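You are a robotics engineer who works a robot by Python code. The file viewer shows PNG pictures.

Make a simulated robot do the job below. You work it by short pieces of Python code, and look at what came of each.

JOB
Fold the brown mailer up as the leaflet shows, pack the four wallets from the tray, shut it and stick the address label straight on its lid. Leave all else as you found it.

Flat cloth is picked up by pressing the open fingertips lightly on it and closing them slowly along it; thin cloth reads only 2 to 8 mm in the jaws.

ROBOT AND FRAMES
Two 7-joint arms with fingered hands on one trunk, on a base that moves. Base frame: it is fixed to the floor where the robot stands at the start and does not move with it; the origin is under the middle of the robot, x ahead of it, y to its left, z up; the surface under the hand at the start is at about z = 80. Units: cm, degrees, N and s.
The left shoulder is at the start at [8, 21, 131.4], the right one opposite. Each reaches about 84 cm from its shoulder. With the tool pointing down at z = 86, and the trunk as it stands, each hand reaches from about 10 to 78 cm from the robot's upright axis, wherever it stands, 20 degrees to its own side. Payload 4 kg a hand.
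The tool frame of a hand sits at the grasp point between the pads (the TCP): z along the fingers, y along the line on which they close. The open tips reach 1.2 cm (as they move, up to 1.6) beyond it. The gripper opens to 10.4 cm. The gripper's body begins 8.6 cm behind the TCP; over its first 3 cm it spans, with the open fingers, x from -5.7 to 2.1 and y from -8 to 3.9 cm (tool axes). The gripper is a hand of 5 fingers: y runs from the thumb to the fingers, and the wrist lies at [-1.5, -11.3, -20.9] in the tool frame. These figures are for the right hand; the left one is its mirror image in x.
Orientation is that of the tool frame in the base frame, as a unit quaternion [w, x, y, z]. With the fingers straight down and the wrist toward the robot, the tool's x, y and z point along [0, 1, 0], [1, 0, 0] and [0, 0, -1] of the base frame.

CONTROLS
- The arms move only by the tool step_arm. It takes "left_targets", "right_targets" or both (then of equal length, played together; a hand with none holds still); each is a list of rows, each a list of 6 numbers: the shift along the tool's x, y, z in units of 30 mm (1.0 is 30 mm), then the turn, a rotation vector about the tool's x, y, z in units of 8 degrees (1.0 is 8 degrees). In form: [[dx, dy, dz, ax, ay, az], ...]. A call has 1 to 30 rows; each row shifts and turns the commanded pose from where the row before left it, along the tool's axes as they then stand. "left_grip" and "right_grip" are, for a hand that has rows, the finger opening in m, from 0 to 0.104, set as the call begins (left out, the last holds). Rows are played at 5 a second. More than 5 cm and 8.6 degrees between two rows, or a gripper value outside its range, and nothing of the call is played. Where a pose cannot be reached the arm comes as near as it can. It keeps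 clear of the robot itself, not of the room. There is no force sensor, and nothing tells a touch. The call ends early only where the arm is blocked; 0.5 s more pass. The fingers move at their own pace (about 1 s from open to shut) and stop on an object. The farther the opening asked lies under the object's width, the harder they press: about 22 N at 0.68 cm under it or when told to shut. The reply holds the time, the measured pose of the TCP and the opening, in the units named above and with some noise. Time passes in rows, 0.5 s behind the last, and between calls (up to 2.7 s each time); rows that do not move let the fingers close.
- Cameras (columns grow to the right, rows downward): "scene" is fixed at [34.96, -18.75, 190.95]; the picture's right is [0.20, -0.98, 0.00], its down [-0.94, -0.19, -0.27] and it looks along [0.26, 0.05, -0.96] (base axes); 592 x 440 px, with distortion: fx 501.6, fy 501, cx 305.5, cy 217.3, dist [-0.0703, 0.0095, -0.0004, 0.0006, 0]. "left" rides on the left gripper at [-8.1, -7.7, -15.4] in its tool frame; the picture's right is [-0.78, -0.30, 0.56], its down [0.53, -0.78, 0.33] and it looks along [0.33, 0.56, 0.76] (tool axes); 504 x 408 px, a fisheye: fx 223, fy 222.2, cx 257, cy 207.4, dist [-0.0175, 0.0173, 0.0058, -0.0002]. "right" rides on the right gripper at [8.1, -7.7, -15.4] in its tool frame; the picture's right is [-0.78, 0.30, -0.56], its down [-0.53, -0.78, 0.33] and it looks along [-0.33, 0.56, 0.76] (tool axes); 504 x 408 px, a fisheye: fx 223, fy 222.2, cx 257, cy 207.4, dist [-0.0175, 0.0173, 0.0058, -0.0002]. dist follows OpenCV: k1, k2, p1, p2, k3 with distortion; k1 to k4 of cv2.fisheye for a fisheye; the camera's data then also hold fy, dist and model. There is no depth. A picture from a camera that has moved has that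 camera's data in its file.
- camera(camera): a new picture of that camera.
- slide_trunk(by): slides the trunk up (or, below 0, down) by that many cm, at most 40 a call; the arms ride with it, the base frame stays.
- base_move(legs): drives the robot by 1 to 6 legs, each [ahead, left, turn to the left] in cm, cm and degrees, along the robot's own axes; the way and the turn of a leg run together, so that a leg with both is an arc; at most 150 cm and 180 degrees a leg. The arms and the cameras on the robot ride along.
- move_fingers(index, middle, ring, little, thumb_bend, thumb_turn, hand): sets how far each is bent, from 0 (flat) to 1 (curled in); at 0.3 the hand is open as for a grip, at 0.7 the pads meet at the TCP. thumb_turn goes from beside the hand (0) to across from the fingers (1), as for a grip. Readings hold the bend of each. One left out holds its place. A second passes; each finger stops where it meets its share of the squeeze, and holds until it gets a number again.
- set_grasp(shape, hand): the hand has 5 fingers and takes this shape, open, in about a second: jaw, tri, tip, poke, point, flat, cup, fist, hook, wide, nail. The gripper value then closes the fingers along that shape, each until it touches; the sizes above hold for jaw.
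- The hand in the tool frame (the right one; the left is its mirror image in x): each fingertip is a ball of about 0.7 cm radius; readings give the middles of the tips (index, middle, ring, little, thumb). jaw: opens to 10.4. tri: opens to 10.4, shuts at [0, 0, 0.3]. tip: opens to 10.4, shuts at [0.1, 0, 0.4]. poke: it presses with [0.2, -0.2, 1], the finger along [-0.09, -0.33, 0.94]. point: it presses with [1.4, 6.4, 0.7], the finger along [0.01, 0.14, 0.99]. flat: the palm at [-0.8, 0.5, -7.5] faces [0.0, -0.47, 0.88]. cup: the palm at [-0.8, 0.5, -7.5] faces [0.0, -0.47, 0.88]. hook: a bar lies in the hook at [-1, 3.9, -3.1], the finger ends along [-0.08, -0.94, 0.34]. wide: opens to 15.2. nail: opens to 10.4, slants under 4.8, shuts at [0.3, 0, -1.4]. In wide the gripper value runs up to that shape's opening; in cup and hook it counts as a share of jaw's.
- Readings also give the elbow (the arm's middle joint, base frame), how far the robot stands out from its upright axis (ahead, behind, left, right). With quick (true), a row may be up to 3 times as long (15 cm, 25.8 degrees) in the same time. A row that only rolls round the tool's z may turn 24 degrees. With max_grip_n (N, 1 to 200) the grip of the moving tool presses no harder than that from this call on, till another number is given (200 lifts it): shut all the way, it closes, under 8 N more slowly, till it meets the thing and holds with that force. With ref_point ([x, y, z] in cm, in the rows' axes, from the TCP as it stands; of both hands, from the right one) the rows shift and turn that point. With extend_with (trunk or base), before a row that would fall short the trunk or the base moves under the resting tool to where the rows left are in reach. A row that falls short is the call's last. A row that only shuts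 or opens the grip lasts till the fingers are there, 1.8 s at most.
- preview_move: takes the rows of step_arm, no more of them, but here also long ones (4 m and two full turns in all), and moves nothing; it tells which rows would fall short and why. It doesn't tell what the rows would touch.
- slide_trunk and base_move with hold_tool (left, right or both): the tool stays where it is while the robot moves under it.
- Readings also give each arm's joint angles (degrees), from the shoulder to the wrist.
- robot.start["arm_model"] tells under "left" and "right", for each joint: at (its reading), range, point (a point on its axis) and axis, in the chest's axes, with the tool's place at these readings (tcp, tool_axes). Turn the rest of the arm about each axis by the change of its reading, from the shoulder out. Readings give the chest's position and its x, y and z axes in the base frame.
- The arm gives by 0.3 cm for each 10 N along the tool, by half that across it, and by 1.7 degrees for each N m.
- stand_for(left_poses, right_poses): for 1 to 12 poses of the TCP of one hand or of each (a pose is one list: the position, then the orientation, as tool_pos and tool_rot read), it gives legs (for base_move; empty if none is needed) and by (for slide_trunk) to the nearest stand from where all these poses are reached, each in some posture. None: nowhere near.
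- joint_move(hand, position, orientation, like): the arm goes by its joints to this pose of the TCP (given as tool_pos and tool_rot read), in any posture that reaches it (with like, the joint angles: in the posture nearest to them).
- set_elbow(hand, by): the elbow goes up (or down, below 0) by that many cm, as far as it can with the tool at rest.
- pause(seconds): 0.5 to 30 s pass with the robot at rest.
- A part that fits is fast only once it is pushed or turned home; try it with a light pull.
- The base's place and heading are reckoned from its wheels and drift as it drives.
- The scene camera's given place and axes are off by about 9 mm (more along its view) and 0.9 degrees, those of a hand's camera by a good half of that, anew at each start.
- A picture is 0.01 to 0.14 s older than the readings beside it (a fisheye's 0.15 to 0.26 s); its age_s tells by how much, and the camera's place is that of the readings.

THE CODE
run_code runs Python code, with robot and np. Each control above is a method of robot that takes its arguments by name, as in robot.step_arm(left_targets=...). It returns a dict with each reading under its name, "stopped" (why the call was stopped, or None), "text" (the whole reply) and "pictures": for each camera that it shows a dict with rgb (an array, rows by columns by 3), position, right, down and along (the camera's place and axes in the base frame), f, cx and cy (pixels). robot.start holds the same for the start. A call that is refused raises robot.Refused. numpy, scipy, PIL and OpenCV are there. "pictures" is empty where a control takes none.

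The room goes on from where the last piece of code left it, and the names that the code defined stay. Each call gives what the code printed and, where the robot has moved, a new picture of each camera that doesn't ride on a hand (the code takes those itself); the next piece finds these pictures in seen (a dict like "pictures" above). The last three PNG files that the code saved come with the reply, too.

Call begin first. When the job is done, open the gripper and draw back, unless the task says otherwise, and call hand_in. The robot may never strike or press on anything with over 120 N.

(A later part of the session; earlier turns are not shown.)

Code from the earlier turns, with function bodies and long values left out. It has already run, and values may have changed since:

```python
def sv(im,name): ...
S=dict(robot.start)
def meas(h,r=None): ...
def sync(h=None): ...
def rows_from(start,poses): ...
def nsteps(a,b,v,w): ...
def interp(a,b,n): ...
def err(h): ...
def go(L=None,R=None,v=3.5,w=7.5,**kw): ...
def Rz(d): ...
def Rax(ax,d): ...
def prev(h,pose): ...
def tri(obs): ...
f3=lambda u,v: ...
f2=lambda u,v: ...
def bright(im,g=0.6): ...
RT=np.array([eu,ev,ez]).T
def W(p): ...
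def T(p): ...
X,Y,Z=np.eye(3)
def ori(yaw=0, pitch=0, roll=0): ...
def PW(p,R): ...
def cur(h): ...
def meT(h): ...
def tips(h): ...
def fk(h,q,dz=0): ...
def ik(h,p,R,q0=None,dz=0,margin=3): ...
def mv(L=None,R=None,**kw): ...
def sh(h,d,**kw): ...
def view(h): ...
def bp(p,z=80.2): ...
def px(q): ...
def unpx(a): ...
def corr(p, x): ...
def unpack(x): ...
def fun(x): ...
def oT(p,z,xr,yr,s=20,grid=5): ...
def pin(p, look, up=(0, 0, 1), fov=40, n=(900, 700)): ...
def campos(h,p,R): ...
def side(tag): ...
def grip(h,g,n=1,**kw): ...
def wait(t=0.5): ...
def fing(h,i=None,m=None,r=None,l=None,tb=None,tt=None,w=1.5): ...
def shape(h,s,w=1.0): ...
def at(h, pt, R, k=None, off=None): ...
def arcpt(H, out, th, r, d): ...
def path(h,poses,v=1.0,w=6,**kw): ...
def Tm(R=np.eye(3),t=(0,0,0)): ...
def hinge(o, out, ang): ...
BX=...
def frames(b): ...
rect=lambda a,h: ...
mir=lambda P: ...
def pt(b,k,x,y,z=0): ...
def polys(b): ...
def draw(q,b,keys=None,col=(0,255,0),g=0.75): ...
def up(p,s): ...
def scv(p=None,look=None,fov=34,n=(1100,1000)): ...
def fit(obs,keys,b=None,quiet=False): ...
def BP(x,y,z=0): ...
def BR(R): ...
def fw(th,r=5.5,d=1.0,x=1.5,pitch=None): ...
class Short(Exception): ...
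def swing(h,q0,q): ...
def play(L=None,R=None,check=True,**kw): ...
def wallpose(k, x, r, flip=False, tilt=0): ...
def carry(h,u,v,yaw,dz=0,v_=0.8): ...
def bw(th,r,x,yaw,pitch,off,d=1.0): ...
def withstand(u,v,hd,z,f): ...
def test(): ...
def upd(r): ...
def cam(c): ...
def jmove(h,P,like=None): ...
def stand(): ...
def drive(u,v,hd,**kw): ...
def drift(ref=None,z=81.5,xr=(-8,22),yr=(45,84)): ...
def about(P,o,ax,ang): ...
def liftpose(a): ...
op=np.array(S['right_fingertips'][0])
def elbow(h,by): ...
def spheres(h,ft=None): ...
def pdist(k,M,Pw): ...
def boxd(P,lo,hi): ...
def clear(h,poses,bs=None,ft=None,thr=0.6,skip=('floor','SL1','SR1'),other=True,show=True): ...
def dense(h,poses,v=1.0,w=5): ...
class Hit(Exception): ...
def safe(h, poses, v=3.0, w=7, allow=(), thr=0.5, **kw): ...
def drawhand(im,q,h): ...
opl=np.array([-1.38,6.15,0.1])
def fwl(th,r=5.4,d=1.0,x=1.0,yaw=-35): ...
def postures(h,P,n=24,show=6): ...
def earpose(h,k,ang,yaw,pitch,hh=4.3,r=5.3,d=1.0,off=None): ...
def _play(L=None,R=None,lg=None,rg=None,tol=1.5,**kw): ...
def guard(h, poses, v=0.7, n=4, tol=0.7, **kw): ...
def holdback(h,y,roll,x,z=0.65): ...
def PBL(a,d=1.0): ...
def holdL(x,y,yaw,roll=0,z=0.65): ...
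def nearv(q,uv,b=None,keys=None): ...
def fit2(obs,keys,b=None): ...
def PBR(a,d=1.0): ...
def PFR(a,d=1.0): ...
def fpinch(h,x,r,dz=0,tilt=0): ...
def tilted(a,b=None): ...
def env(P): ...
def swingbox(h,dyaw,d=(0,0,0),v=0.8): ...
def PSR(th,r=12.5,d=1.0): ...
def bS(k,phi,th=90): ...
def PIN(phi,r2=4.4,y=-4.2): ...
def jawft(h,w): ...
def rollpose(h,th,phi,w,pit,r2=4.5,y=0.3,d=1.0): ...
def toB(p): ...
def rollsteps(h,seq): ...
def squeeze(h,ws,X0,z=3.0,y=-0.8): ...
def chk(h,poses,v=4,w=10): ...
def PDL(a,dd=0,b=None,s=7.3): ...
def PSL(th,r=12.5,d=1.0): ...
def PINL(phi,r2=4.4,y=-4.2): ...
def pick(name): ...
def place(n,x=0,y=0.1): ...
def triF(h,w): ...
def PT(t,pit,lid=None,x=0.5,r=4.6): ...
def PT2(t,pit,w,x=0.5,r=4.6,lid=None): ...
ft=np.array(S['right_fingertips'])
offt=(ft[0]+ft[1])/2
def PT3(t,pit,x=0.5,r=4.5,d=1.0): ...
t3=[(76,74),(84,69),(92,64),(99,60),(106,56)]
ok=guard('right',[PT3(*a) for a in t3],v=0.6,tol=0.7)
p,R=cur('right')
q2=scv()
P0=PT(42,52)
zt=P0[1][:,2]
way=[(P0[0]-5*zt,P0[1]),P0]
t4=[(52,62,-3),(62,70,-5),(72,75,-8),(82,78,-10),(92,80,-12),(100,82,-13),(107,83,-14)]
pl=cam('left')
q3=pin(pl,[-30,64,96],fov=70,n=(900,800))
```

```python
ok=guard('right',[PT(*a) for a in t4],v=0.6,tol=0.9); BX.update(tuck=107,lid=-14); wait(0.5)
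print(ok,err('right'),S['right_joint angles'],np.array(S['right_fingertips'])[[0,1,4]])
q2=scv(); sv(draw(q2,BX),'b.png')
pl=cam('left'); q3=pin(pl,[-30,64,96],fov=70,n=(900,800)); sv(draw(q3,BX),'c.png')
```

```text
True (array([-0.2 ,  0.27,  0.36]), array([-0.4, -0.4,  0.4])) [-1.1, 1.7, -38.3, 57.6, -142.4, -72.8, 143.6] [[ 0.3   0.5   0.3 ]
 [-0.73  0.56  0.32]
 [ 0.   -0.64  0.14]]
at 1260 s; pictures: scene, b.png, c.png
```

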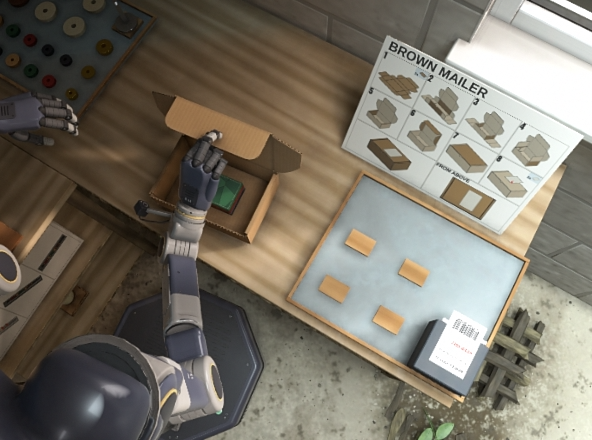

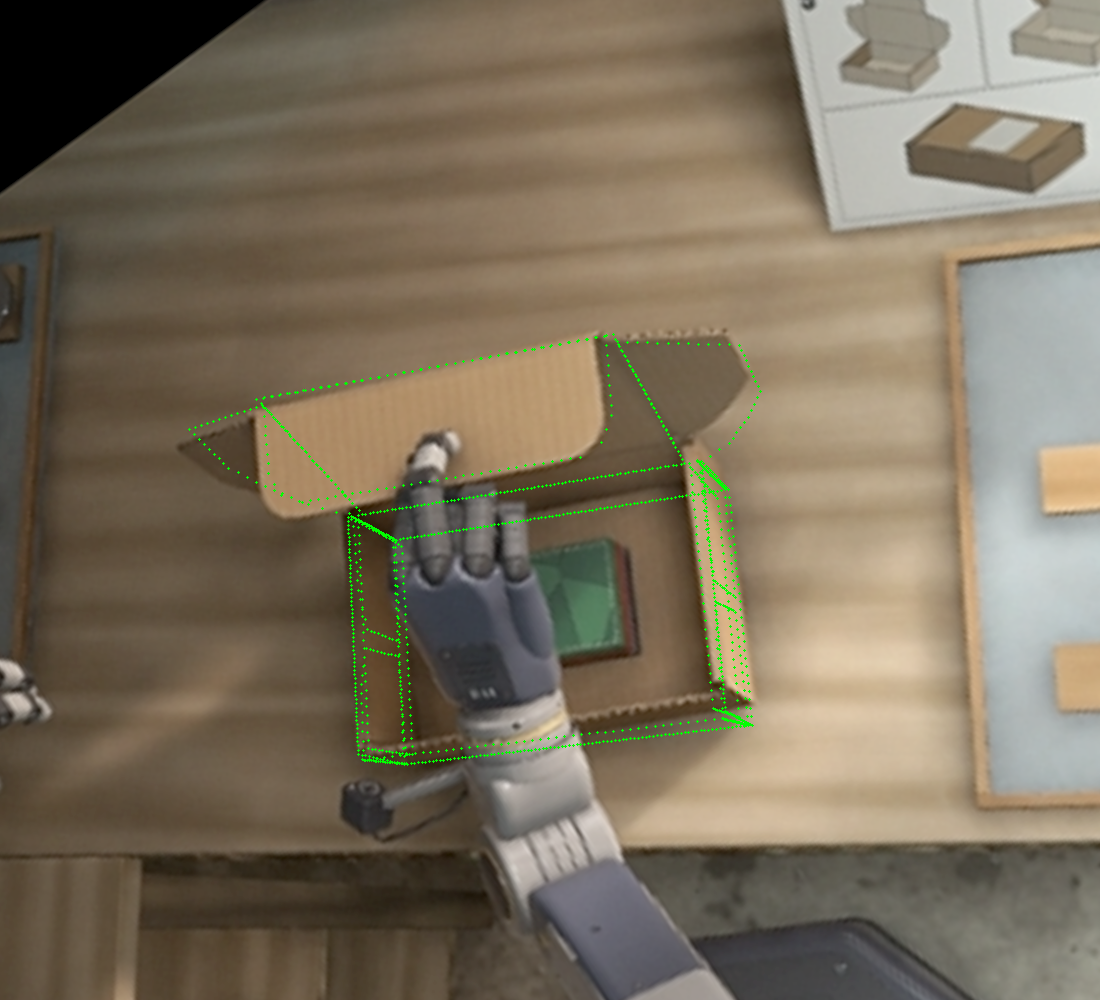

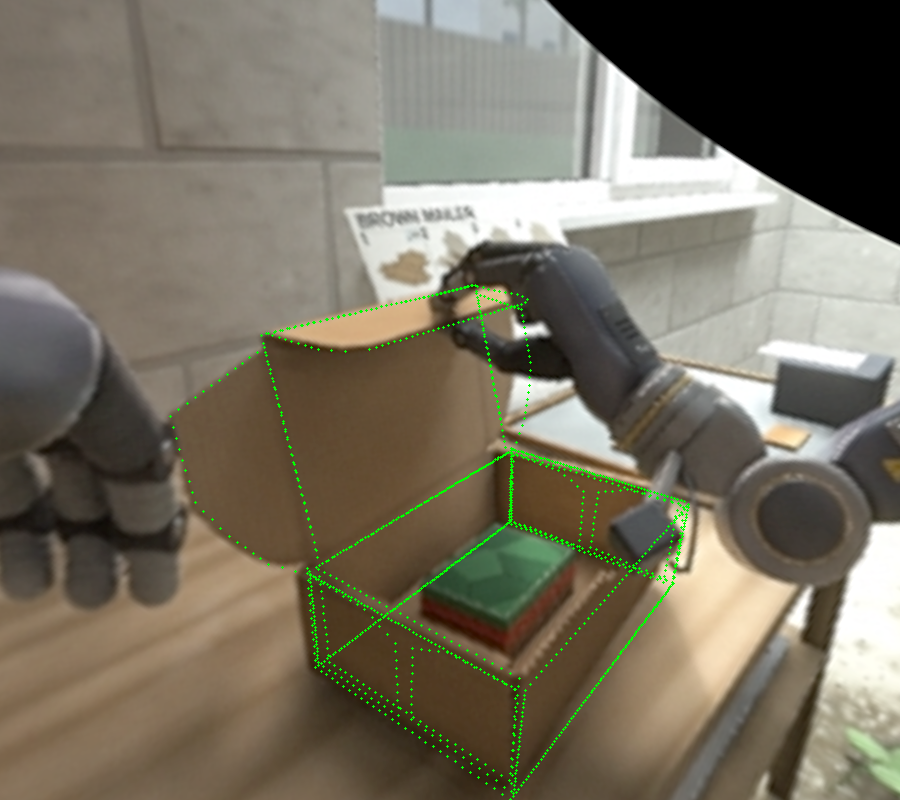

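```python
grip('right',0.06); wait(1.0)
p,R=cur('right'); path('right',[(p+[0,-0.5,1.2],R),(p+BR(np.array([0,-6,2.5])),R)],v=1.2)
safe('right',[(np.array([-12,52,102.]),BR(ori(25,45)))],v=3,allow=('tuck',)); wait(1)
BX.update(v=BX['v']+0.9,u=BX['u']-0.1,yaw=6.5,lid=-6,tuck=76)
print(S['right_joint angles'])
q2=scv(); sv(draw(q2,BX),'b.png')
pl=cam('left'); q3=pin(pl,[-30,64,92],fov=70,n=(900,800)); sv(draw(q3,BX),'c.png')
pr=cam('right'); q=pin(pr,[-28,62,92],fov=70,n=(900,800)); sv(draw(q,BX),'a.png')
```

```text
[-61.3, -63.1, 25.5, 110.7, -133.4, -29.7, 165.0]
at 1268 s; pictures: scene, b.png, c.png, a.png
```

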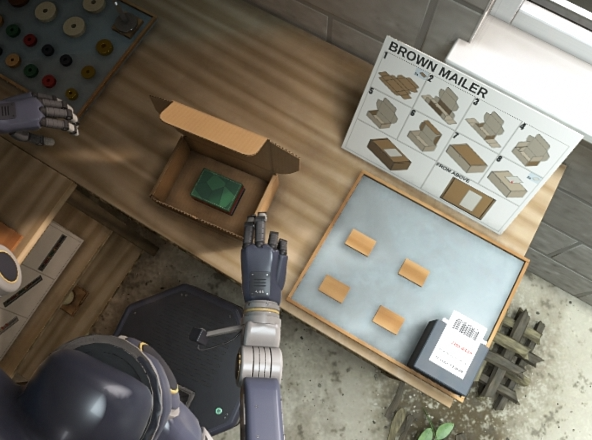

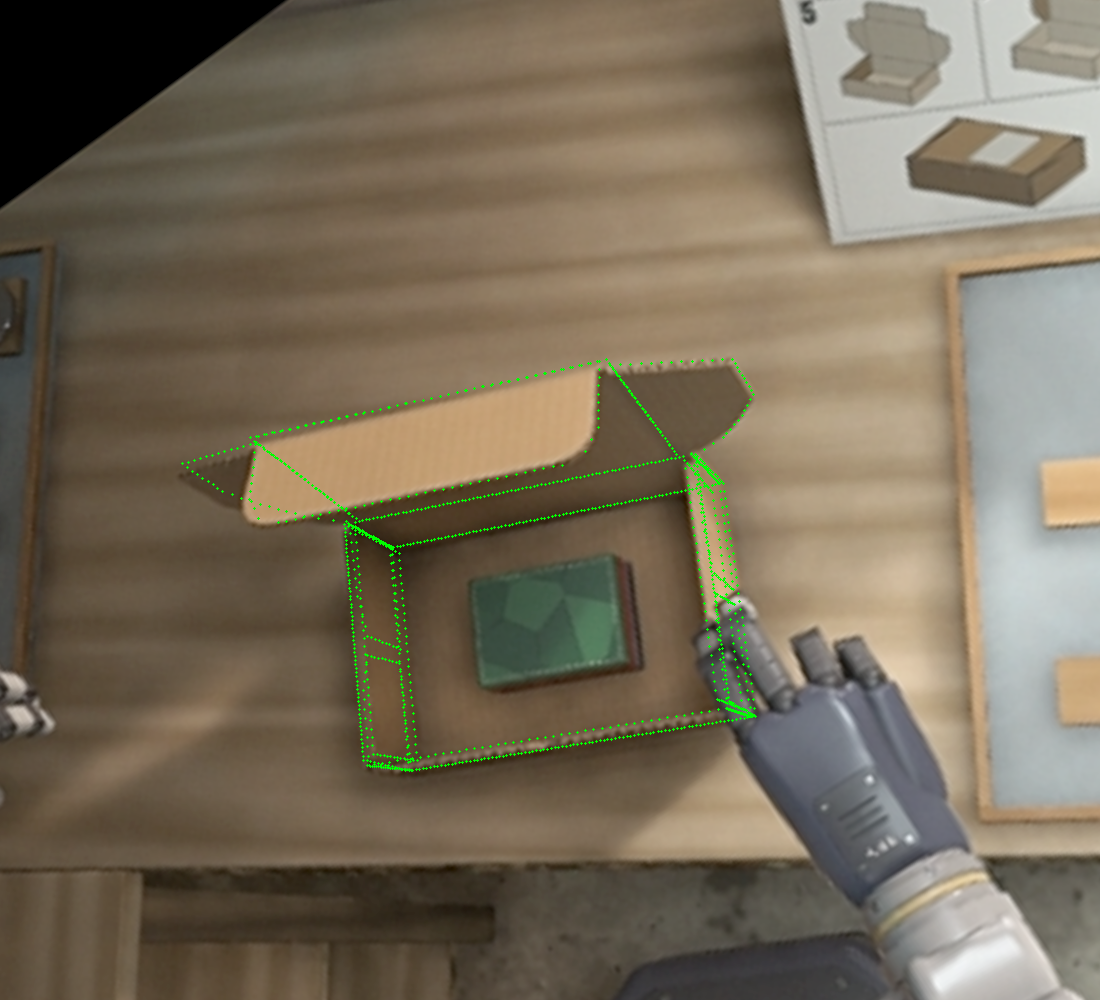

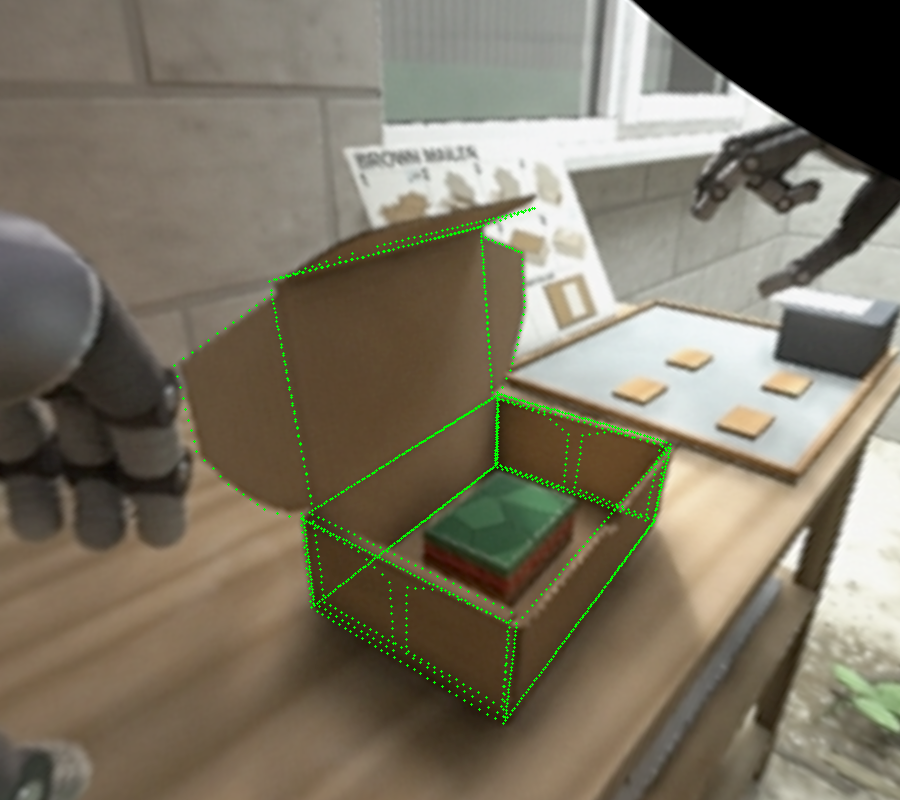

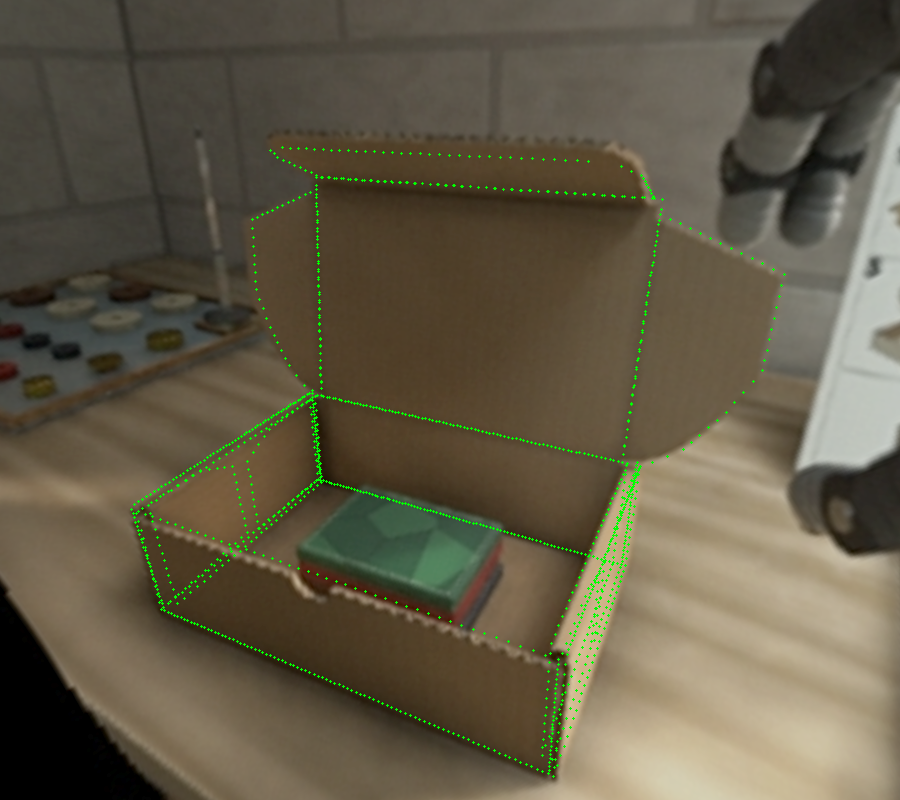

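```python
BX.update(tuck=70,lid=-5,F=87)
def PDF(h,a,d=1.0,s=7.6,r=5.0,b=None):
    k='DR' if h=='right' else 'DL'; sg=1 if h=='right' else -1
    b=dict(BX if b is None else b); b[k]=a
    return at(h,pt(b,k,-sg*s,r,-d),BR(ori(sg*np.interp(a,[0,50,125],[85,80,72]),np.interp(a,[0,60,125],[25,35,42]))),off=op if h=='right' else opl)
ptF=np.array([[1.33,6.34,0.02],[-1.0,-0.74,-5.7],[-2.52,-0.98,-6.22],[-3.66,-1.04,-6.53],[1.69,3.08,-2.75]])
da=list(range(0,127,9))
clear('right',[PDF('right',a) for a in da],[dict(BX,DR=a) for a in da],ft=ptF,thr=1.0)
q_=np.array([30,10,0,90,60,-95,-80.])
for a in (0,45,90,126):
    q_,e_,pts=ik('right',*PDF('right',a),q0=q_); print(a,q_.round(0),round(e_,2),pts[3].round(0))
Pn=(np.array([2,58,102.]),ori(50,30))
q_,e_,pts=ik('right',*Pn,q0=np.array([35,10,10,100,60,-95,-70.])); print(q_.round(0),e_)
swing('right',np.array(S['right_joint angles'],float),q_)
```

```text
clear right DR/idx1 0.1@0; DR/idx2 -0.2@0
0 [  27.   57.   -2.    5.   58.  -93. -125.] 0.96 [ -0.  47. 119.]
45 [  31.   45.    1.   20.   61.  -99. -121.] 0.0 [ -1.  43. 115.]
90 [  29.   31.    5.   37.   67.  -99. -116.] 0.0 [ -3.  37. 111.]
126 [  25.   26.    7.   41.   72.  -95. -115.] 0.0 [ -5.  35. 109.]
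[  46.   14.   16.   85.   65. -107.  -87.] 0.0004402825156064543
[-12.  52. 102.] [-11.  34. 108.] [ 17.  13. 125.] [  0.  33. 109.]
[ -2.  56. 102.] [-11.  39. 105.] [ 12.   9. 121.] [ -1.  33. 107.]
[ 9. 54. 98.] [ -7.  44. 102.] [  6.   7. 117.] [ -3.  34. 106.]
[13. 46. 91.] [-5. 46. 98.] [ -0.   8. 114.] [ -4.  37. 105.]
[10. 41. 85.] [-5. 46. 95.] [ -6.  11. 111.] [ -3.  40. 105.]
[ 3. 40. 83.] [-7. 47. 97.] [ -9.  15. 109.] [  0.  44. 106.]
[-2. 45. 85.] [ -6.  48. 104.] [-10.  20. 108.] [  5.  46. 108.]
[-2. 53. 92.] [ -0.  46. 110.] [ -9.  25. 107.] [ 11.  47. 111.]
[  2.  58. 102.] [  8.  43. 111.] [ -5.  29. 108.] [ 19.  46. 114.]
at 1268 s; pictures: none, as the robot has not moved
```

```python
q0=np.array(S['right_joint angles'],float)
for P1,Pn in [((np.array([-4,58,114.]),ori(25,55)),(np.array([2,62,114.]),ori(35,55))),((np.array([0,60,112.]),ori(20,60)),(np.array([0,62,112.]),ori(20,60)))]:
    Q=chk('right',[P1]); qa=Q[-1,:7]
    q_,e_,pts=ik('right',*Pn,q0=np.array([35,10,10,100,60,-95,-70.])); print(qa.round(0),q_.round(0),e_)
    swing('right',qa,q_)
```

```text
right min [ -59.  -63.   30.  112. -136.  -28.  169.    1.] max [ -57.6  -63.    45.2  118.9 -127.6  -21.3  169.     3.9]
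[ -58.  -63.   45.  119. -128.  -21.  169.] [ 42.  10.  21.  95.  89. -91. -76.] 0.00032521335164165815
[ -6.  59. 114.] [ -8.  40. 116.] [ 16.  11. 125.] [  3.  37. 116.]
[  4.  60. 113.] [ -6.  44. 114.] [ 11.   8. 121.] [  3.  36. 114.]
[ 14.  56. 107.] [ -2.  47. 111.] [  5.   7. 117.] [  2.  36. 112.]
[18. 50. 98.] [  1.  48. 107.] [ -1.   7. 114.] [  2.  37. 111.]
[13. 46. 90.] [  0.  48. 104.] [ -6.  10. 111.] [  3.  39. 110.]
[ 5. 48. 88.] [ -2.  49. 105.] [ -9.  14. 109.] [  4.  41. 110.]
[-0. 54. 92.] [ -2.  49. 110.] [-10.  19. 108.] [  7.  43. 112.]
[ -1.  60. 101.] [  0.  46. 115.] [-10.  24. 107.] [ 12.  44. 114.]
[  2.  62. 114.] [  5.  43. 117.] [ -7.  28. 107.] [ 17.  43. 117.]
right min [ -62.  -63.   29.  108. -135.  -36.  169.    1.] max [ -60.3  -63.    43.3  109.9 -125.3  -30.8  169.     3.6]
[ -62.  -63.   43.  108. -125.  -36.  169.] [ 44.  -8.  11. 103.  97. -67. -87.] 0.0008819711074472732
[ -2.  61. 112.] [ -6.  42. 112.] [ 17.  13. 125.] [  5.  38. 112.]
[  9.  59. 108.] [ -3.  44. 110.] [ 12.   9. 122.] [  5.  36. 110.]
[ 16.  52. 100.] [ -0.  45. 106.] [  7.   6. 119.] [  3.  34. 109.]
[16. 45. 92.] [ -0.  44. 102.] [  1.   5. 116.] [  2.  34. 108.]
[ 9. 41. 86.] [ -3.  43. 100.] [ -4.   6. 114.] [  1.  35. 107.]
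[ 1. 44. 85.] [ -7.  44. 103.] [ -8.   9. 112.] [  1.  37. 108.]
[-5. 51. 90.] [ -7.  44. 107.] [-11.  12. 110.] [  3.  39. 109.]
[-5. 58. 99.] [ -5.  43. 111.] [-13.  16. 109.] [  6.  40. 110.]
[  0.  62. 112.] [ -2.  43. 113.] [-12.  20. 108.] [ 10.  40. 113.]
at 1268 s; pictures: none, as the robot has not moved
```

```python
way=[(np.array([-10,54,101.]),ori(25,10))]
Q=chk('right',way); print(Q[-1].round(0))
safe('right',way,v=2,w=5); print(S['right_joint angles'],T(S['right_elbow']).round(0))
elbow('right',-12)
```

```text
right min [ -57.  -61.   31.  116. -143.  -12.  163.    0.] max [ -49.9  -36.9   52.1  123.  -130.1   50.9  169.     0. ]
[ -51.  -37.   52.  123. -143.   51.  169.    0.]
[-35.1, -28.3, 45.2, 123.9, -142.9, 58.2, 157.1] [  1.  12. 111.]
right [ -5.7  12.9 109.7] [-12.5, -20.7, 30.8, 123.7, -144.2, 65.1, 146.2] (array([-0.07, -0.05,  0.04]), array([-0.1, -0.1, -0.2]))
at 1271 s; pictures: scene
```

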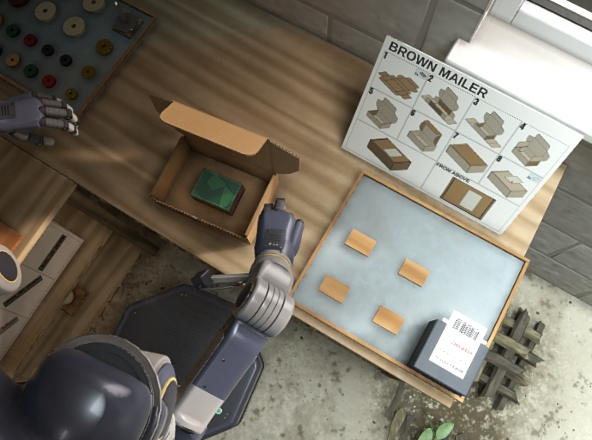

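```python
q0=np.array(S['right_joint angles'],float); q1=q0.copy(); q1[5]=8
p,R,pts=fk('right',q1); print(T(p).round(1),(RT.T@R).round(2) if R.shape==(3,3) else R)
q2_=q1.copy(); q2_[4]+=180; q2_[5]=-8; q2_[6]-=180
swing('right',q0,q1); print(); swing('right',q1,q2_)
```

```text
[ -1.9  64.6 119.5] [[-0.98 -0.1   0.15]
 [ 0.08  0.49  0.87]
 [-0.16  0.87 -0.47]]
[-10.  54. 101.] [-13.  41. 115.] [ -5.  13. 110.] [ -2.  41. 120.]
[ -9.  56. 103.] [-13.  42. 115.] [ -5.  13. 110.] [ -2.  41. 120.]
[ -8.  58. 105.] [-13.  43. 115.] [ -5.  13. 110.] [ -2.  41. 120.]
[ -7.  60. 107.] [-13.  44. 116.] [ -5.  13. 110.] [ -2.  41. 120.]
[ -6.  62. 109.] [-13.  45. 116.] [ -5.  13. 110.] [ -2.  41. 120.]
[ -5.  63. 112.] [-12.  46. 117.] [ -5.  13. 110.] [ -2.  41. 120.]
[ -4.  64. 114.] [-12.  47. 117.] [ -5.  13. 110.] [ -2.  41. 120.]
[ -3.  64. 117.] [-12.  48. 118.] [ -5.  13. 110.] [ -2.  41. 120.]
[ -2.  65. 119.] [-11.  48. 119.] [ -5.  13. 110.] [ -2.  41. 120.]

[ -2.  65. 119.] [-11.  48. 119.] [ -5.  13. 110.] [ -2.  41. 120.]
[ -2.  65. 121.] [-11.  48. 119.] [ -5.  13. 110.] [ -2.  41. 120.]
[ -2.  65. 122.] [-11.  48. 119.] [ -5.  13. 110.] [ -2.  41. 120.]
[ -1.  64. 122.] [-11.  48. 120.] [ -5.  13. 110.] [ -2.  41. 120.]
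[ -1.  64. 122.] [-11.  49. 120.] [ -5.  13. 110.] [ -2.  41. 120.]
[  0.  64. 122.] [-11.  49. 120.] [ -5.  13. 110.] [ -2.  41. 120.]
[  0.  64. 121.] [-11.  49. 119.] [ -5.  13. 110.] [ -2.  41. 120.]
[ -1.  65. 120.] [-11.  49. 119.] [ -5.  13. 110.] [ -2.  41. 120.]
[ -2.  65. 119.] [-11.  48. 119.] [ -5.  13. 110.] [ -2.  41. 120.]
at 1271 s; pictures: none, as the robot has not moved
```

```python
def fkT(h,q):
    p,R,pts=fk(h,q); return (T(p),RT.T@R)
jmove('right',fkT('right',q1),like=q1)
jmove('right',fkT('right',q2_),like=q2_)
q3_=np.array([15,-5,15,105,55,-80,-55.]); P=fkT('right',q3_); print(P[0]); swing('right',q2_,q3_)
```

```text
right [-8.6, -20.5, 28.1, 124.3, -137.2, 8.9, 138.6] (array([-0.07,  0.01,  0.03]), array([-0.1,  0.1, -0.3]))
right [-13.2, -21.6, 31.1, 124.0, 32.8, -7.3, -30.5] (array([ 0.04,  0.07, -0.17]), array([ 0. ,  0.1, -0.1]))
[-13.46723906  57.21369365  99.62239407]
[ -2.  65. 119.] [-11.  48. 119.] [ -5.  13. 110.] [ -2.  41. 120.]
[ -3.  65. 115.] [-11.  48. 117.] [ -6.  13. 109.] [ -2.  41. 119.]
[ -4.  65. 111.] [-11.  48. 116.] [ -7.  14. 109.] [ -2.  42. 118.]
[ -5.  64. 108.] [-11.  48. 115.] [ -8.  15. 109.] [ -1.  43. 118.]
[ -7.  64. 105.] [-11.  47. 114.] [ -8.  16. 108.] [ -1.  44. 117.]
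[ -9.  62. 103.] [-11.  47. 113.] [ -9.  17. 108.] [ -0.  45. 116.]
[-10.  61. 101.] [-11.  46. 113.] [ -9.  18. 108.] [  0.  45. 116.]
[-12.  59. 100.] [-10.  45. 113.] [ -9.  19. 108.] [  1.  46. 115.]
[-13.  57. 100.] [-10.  44. 113.] [-10.  20. 108.] [  2.  47. 115.]
at 1277 s; pictures: scene
```

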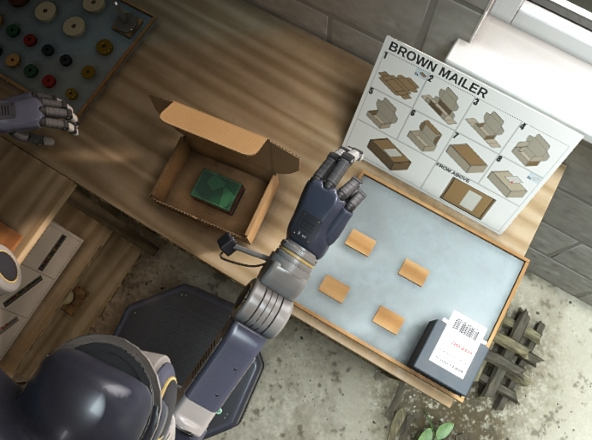

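```python
q3_=np.array([32,3,15,100,55,-80,-55.]); P=fkT('right',q3_); print(P[0]); swing('right',np.array(S['right_joint angles'],float),q3_)
assert P[0][0]>-6
jmove('right',P,like=q3_)
shape('right','point',0)
upd(robot.slide_trunk(by=-6)); sync()
grip('left',0.035)
def fpinch(h,x,r,dz=0,tilt=0):
    return (BP(x,-7.9,r+dz),BR(Rax(X,tilt)@ori(-10 if h=='left' else 10,0)))
A=fpinch('left',-2.5,5.0,0,5)
way=[(np.array([-45,46,95.]),ori(-20,10)),(A[0]+[0,0,6],A[1])]
chk('left',way+[A]); safe('left',way,v=3); safe('left',[A],v=1.5,thr=0.2)
grip('left',0.0); wait(1.5); print(err('left'))
sh('left',[0,0,0.3])
p,R=cur('left'); dy=3-BX['yaw']; c=np.array([BX['u'],BX['v'],0.]); o=p*[1,1,0]; c2=o+Rz(dy)@(c-o)
swingbox('left',dy,np.array([-30,56,0])-c2,v=0.8)
sh('left',[0,0,-0.9]); wait(0.5); print(err('left'),S['left_joint angles'])
q2=scv(); sv(draw(q2,BX),'b.png')
pl=cam('left'); q3=pin(pl,[-22,58,88],fov=80,n=(900,800)); sv(draw(q3,BX),'c.png')
pr=cam('right'); q=pin(pr,[-28,60,90],fov=70,n=(900,800)); sv(draw(q,BX),'a.png')
```

```text
[ -1.85784728  61.45917106 101.51610567]
[ -2.  64. 119.] [-11.  48. 119.] [ -5.  12. 110.] [ -2.  41. 120.]
[ -1.  65. 115.] [-10.  49. 117.] [ -7.  13. 109.] [ -1.  41. 119.]
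[ -0.  65. 111.] [-10.  49. 116.] [ -8.  15. 109.] [ -0.  42. 118.]
[ -0.  65. 108.] [ -9.  49. 115.] [ -9.  16. 108.] [  1.  43. 117.]
[ -1.  65. 106.] [ -8.  49. 114.] [ -9.  18. 108.] [  2.  44. 117.]
[ -1.  64. 104.] [ -7.  49. 114.] [-10.  19. 108.] [  4.  45. 117.]
[ -1.  64. 102.] [ -5.  49. 114.] [-10.  21. 107.] [  6.  45. 116.]
[ -2.  63. 102.] [ -4.  48. 114.] [-10.  23. 107.] [  7.  46. 116.]
[ -2.  61. 102.] [ -2.  47. 114.] [ -9.  24. 107.] [ 10.  46. 116.]
right [31.2, 2.6, 16.3, 100.6, 55.4, -80.5, -55.2] (array([-0.2 ,  0.05, -0.05]), array([ 0.1, -0.1,  0.1]))
left min [-10. -27. -37.  98. -30. -89. -72.   0.] max [ -3.9  -3.1  37.7 129.1  56.6 -56.9  40.9   0. ]
(array([ 0.03,  0.13, -0.02]), array([-0. , -0.5, -0. ]))
(array([-0.  ,  0.03,  0.46]), array([-0.2, -0.5,  0.2])) [-10.2, -15.2, -32.2, 103.0, -31.8, -53.8, 35.3]
at 1295 s; pictures: scene, b.png, c.png, a.png
```

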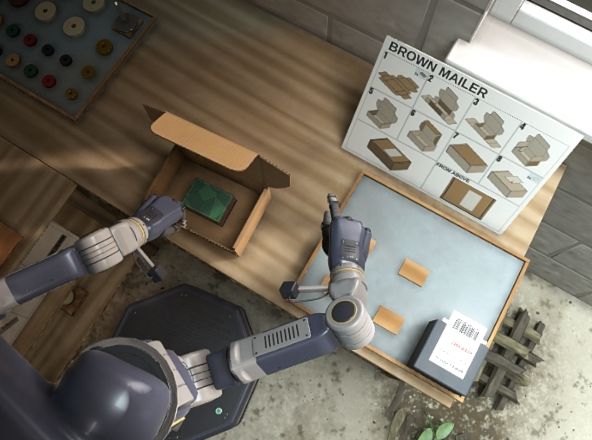

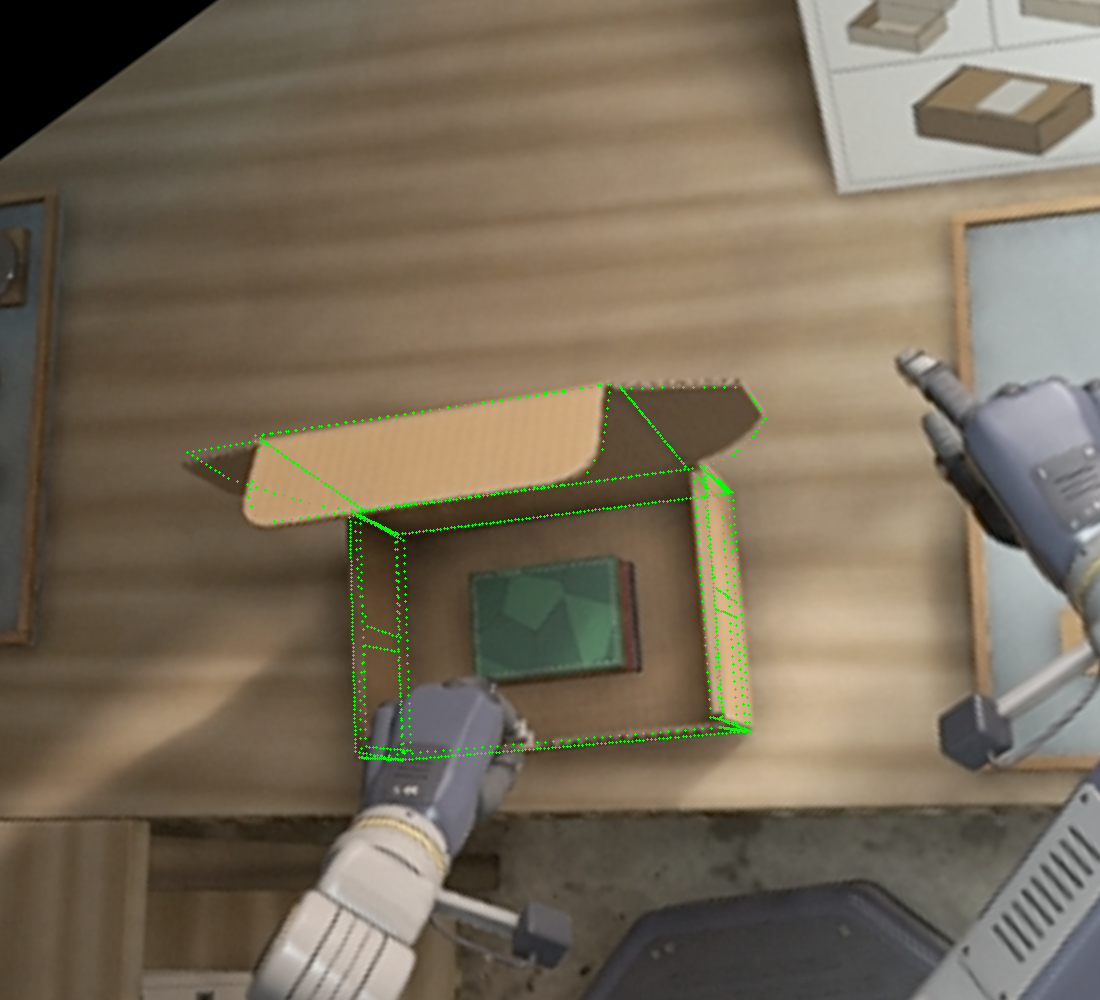

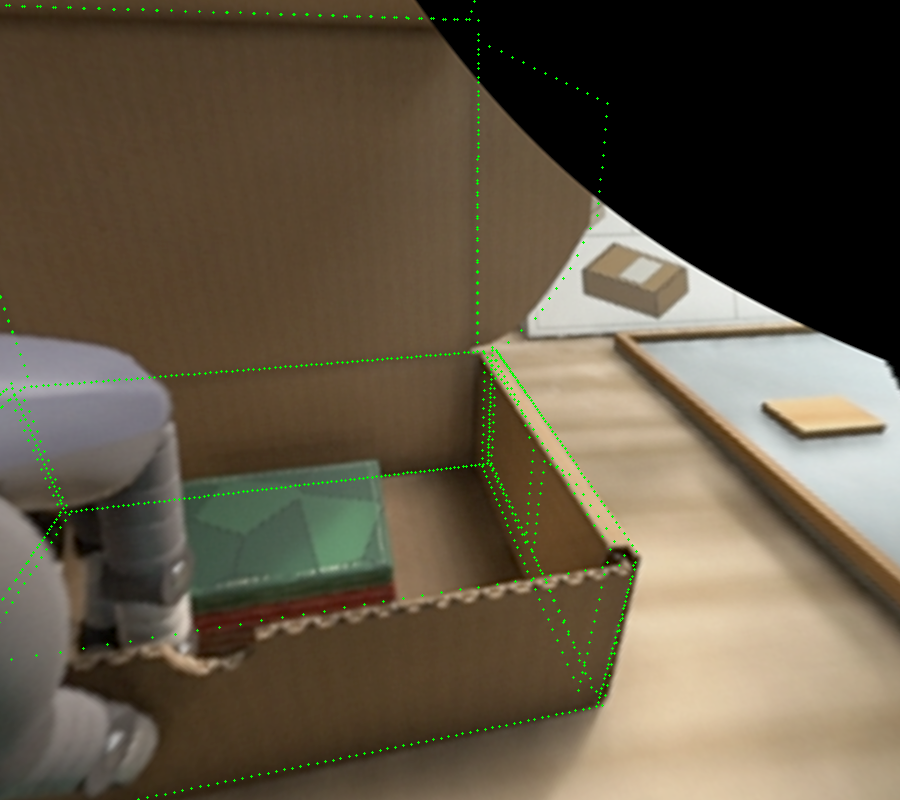

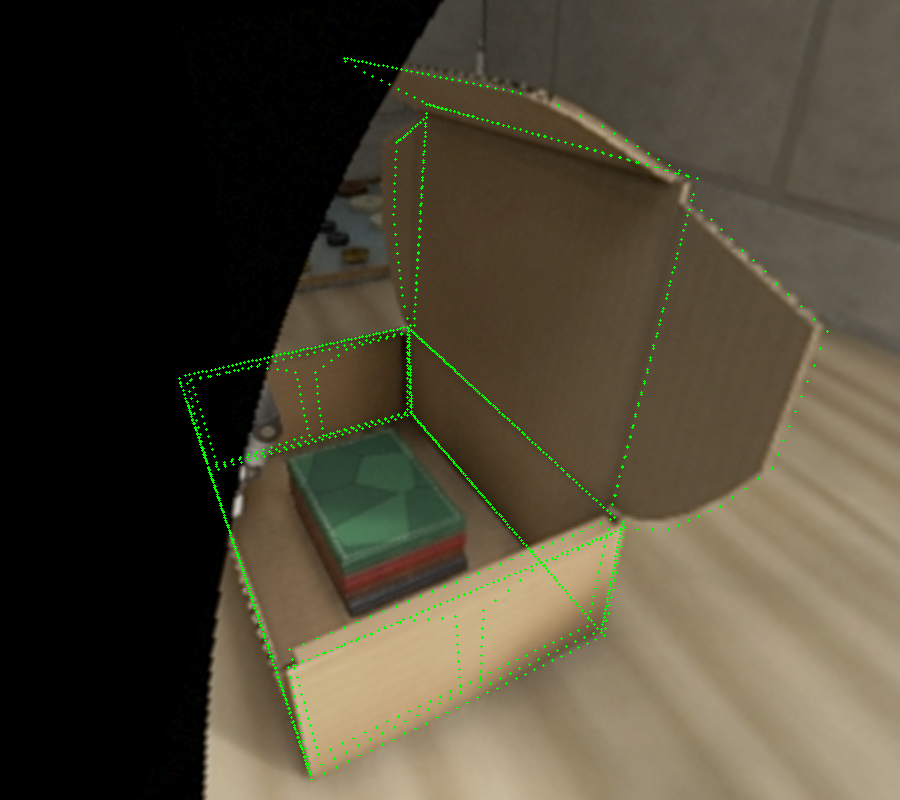

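```python
def PDF(h,a,d=1.0,s=7.2,r=4.9,lid=None):
    k='DR' if h=='right' else 'DL'; sg=1 if h=='right' else -1
    b=dict(BX); b[k]=a
    if lid is not None: b['lid']=lid
    return at(h,pt(b,k,-sg*s,r,-d),BR(ori(sg*np.interp(a,[0,50,125],[84,78,70]),np.interp(a,[0,60,125],[28,35,42]))),off=op if h=='right' else opl)
P0=PDF('right',0,2.2)
way=[(P0[0]+BR(np.array([8,0,2])),P0[1]),P0]
lids=lambda a: np.interp(a,[0,18,60,100],[-5,0,2,0])
Q=chk('right',way+[PDF('right',a,lid=lids(a)) for a in da]); clear('right',dense('right',way),thr=1.0)
clear('right',[PDF('right',a,lid=lids(a)) for a in da],[dict(BX,DR=a,lid=lids(a)) for a in da],thr=1.0)
safe('right',way,v=2.5,thr=0.4)
ok=guard('right',[PDF('right',a,lid=lids(a)) for a in da[:7]],v=0.8,tol=0.6)
BX.update(DR=54,lid=2); wait(0.5); print(ok,err('right'),err('left'),S['right_joint angles'])
q2=scv(); sv(draw(q2,BX),'b.png')
pl=cam('left'); q3=pin(pl,[-22,60,89],fov=70,n=(900,800)); sv(draw(q3,BX),'c.png')
pr=cam('right'); q=pin(pr,[-20,62,91],fov=70,n=(900,800)); sv(draw(q,BX),'a.png')
```

```text
right min [  24.   10.    2.   23.   56. -109. -115.    0.] max [ 38.2  53.3  14.8  91.9  76.1 -87.2 -63.4   0. ]
clear right DR/idx1 0.9@21; DR/idx2 0.9@21
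clear right DR/idx1 0.1@0; DR/idx2 -0.3@0
True (array([ 0.24, -0.04, -0.01]), array([ 0.1,  0.4, -0.5])) (array([-0.03,  0.15,  0.51]), array([-0.2, -0.5,  0.2])) [29.5, 22.6, 9.4, 62.7, 64.7, -108.1, -101.7]
at 1304 s; pictures: scene, b.png, c.png, a.png
```

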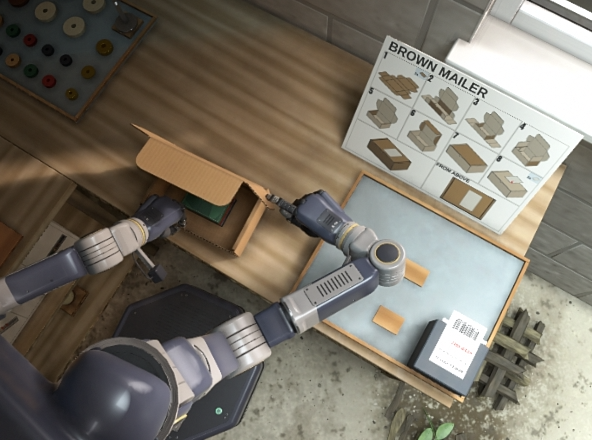

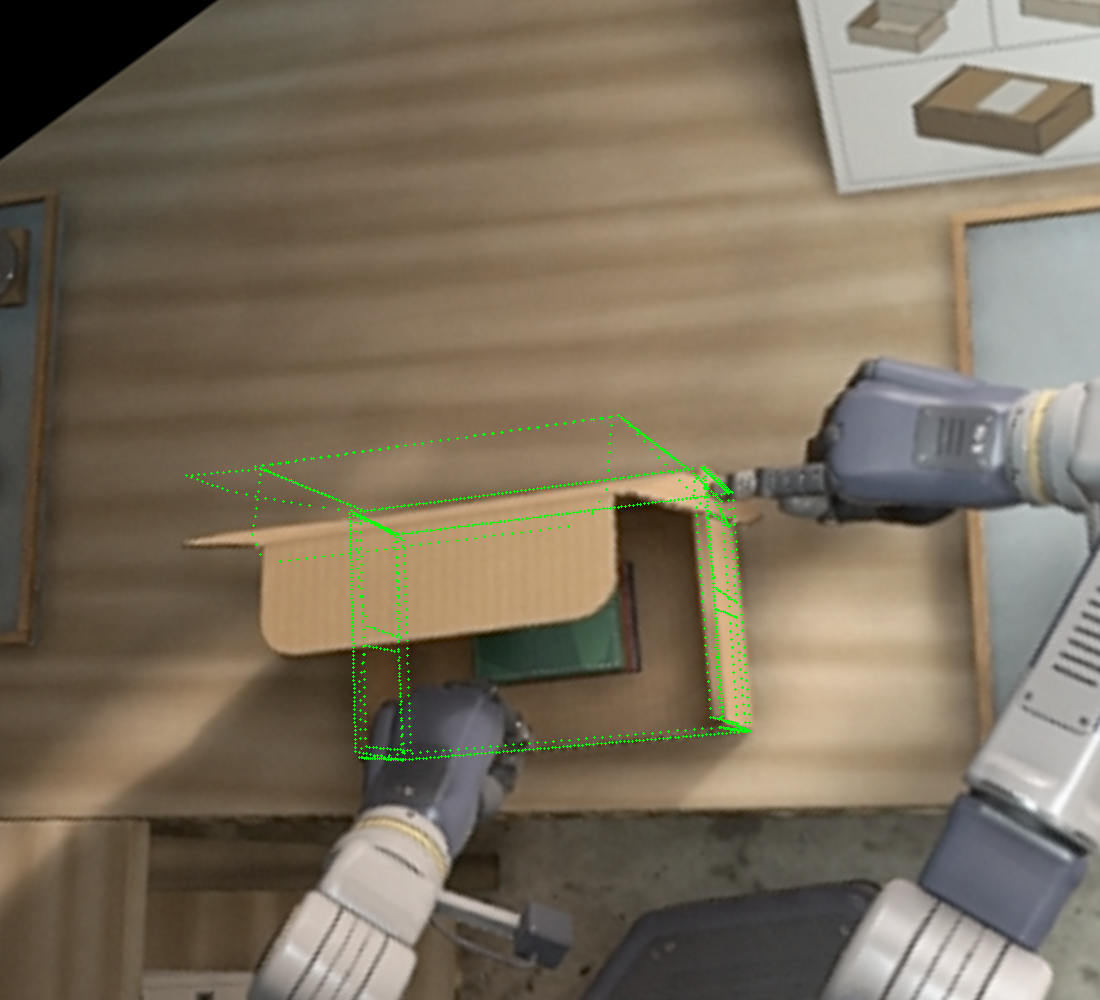

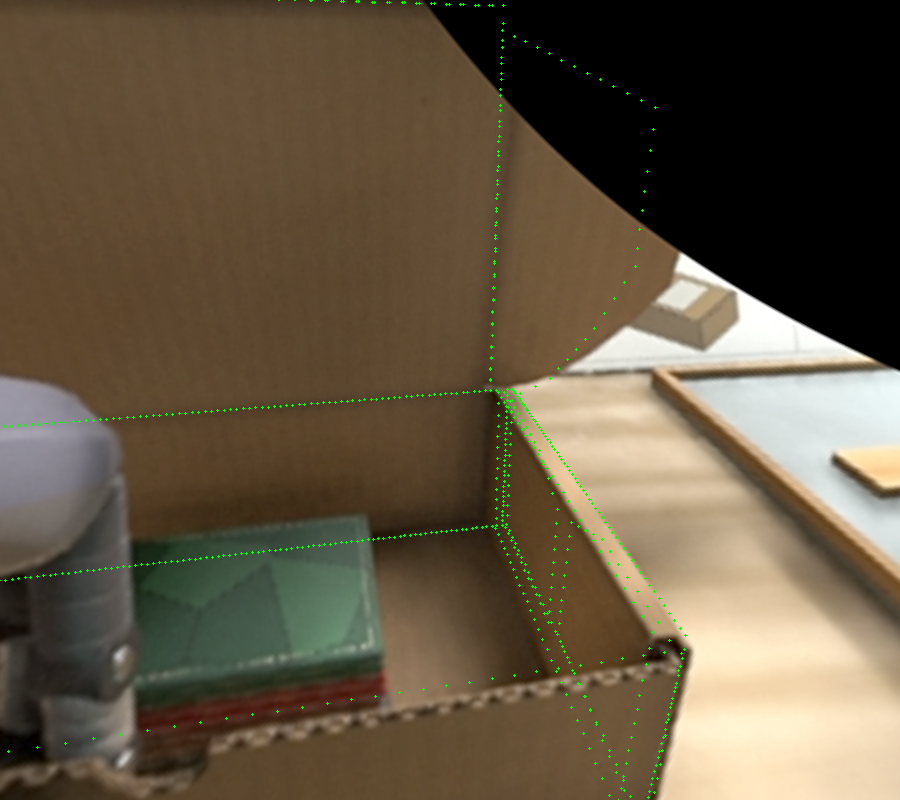

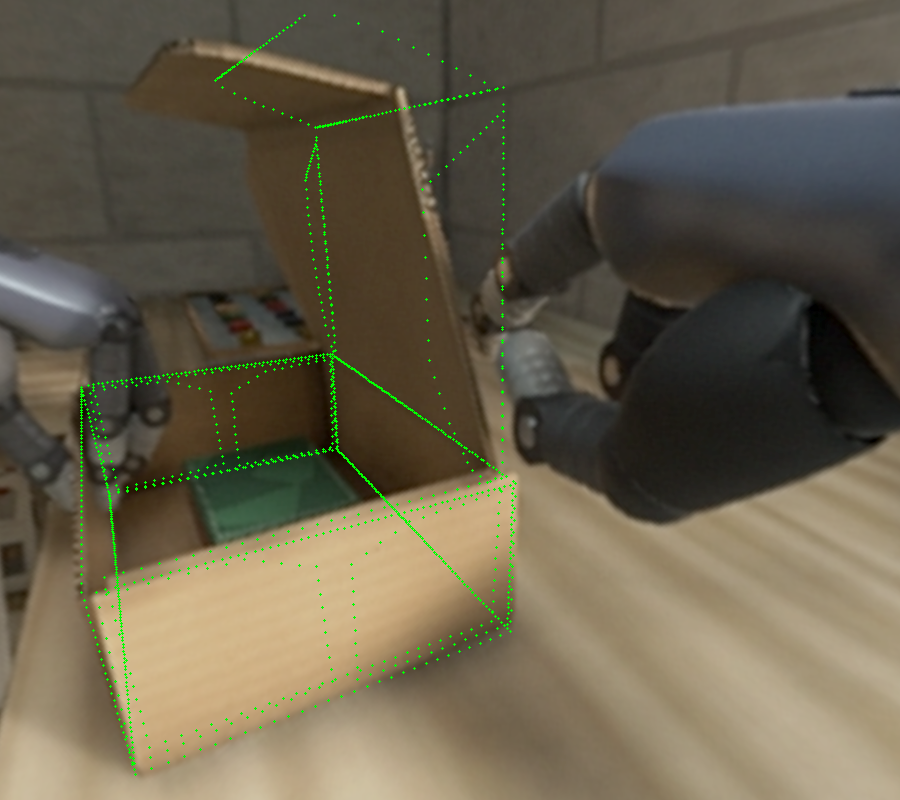

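```python
path('right',[PDF('right',a,lid=lids(a)) for a in (40,25,10,0)]+[P0,way[0]],v=1.3); wait(1)
BX.update(DR=3,lid=6)
q2=scv(); sv(draw(q2,BX),'b.png')
pr=cam('right'); q=pin(pr,[-20,62,91],fov=70,n=(900,800)); sv(draw(q,BX),'a.png')
```

```text
at 1309 s; pictures: scene, b.png, a.png
```

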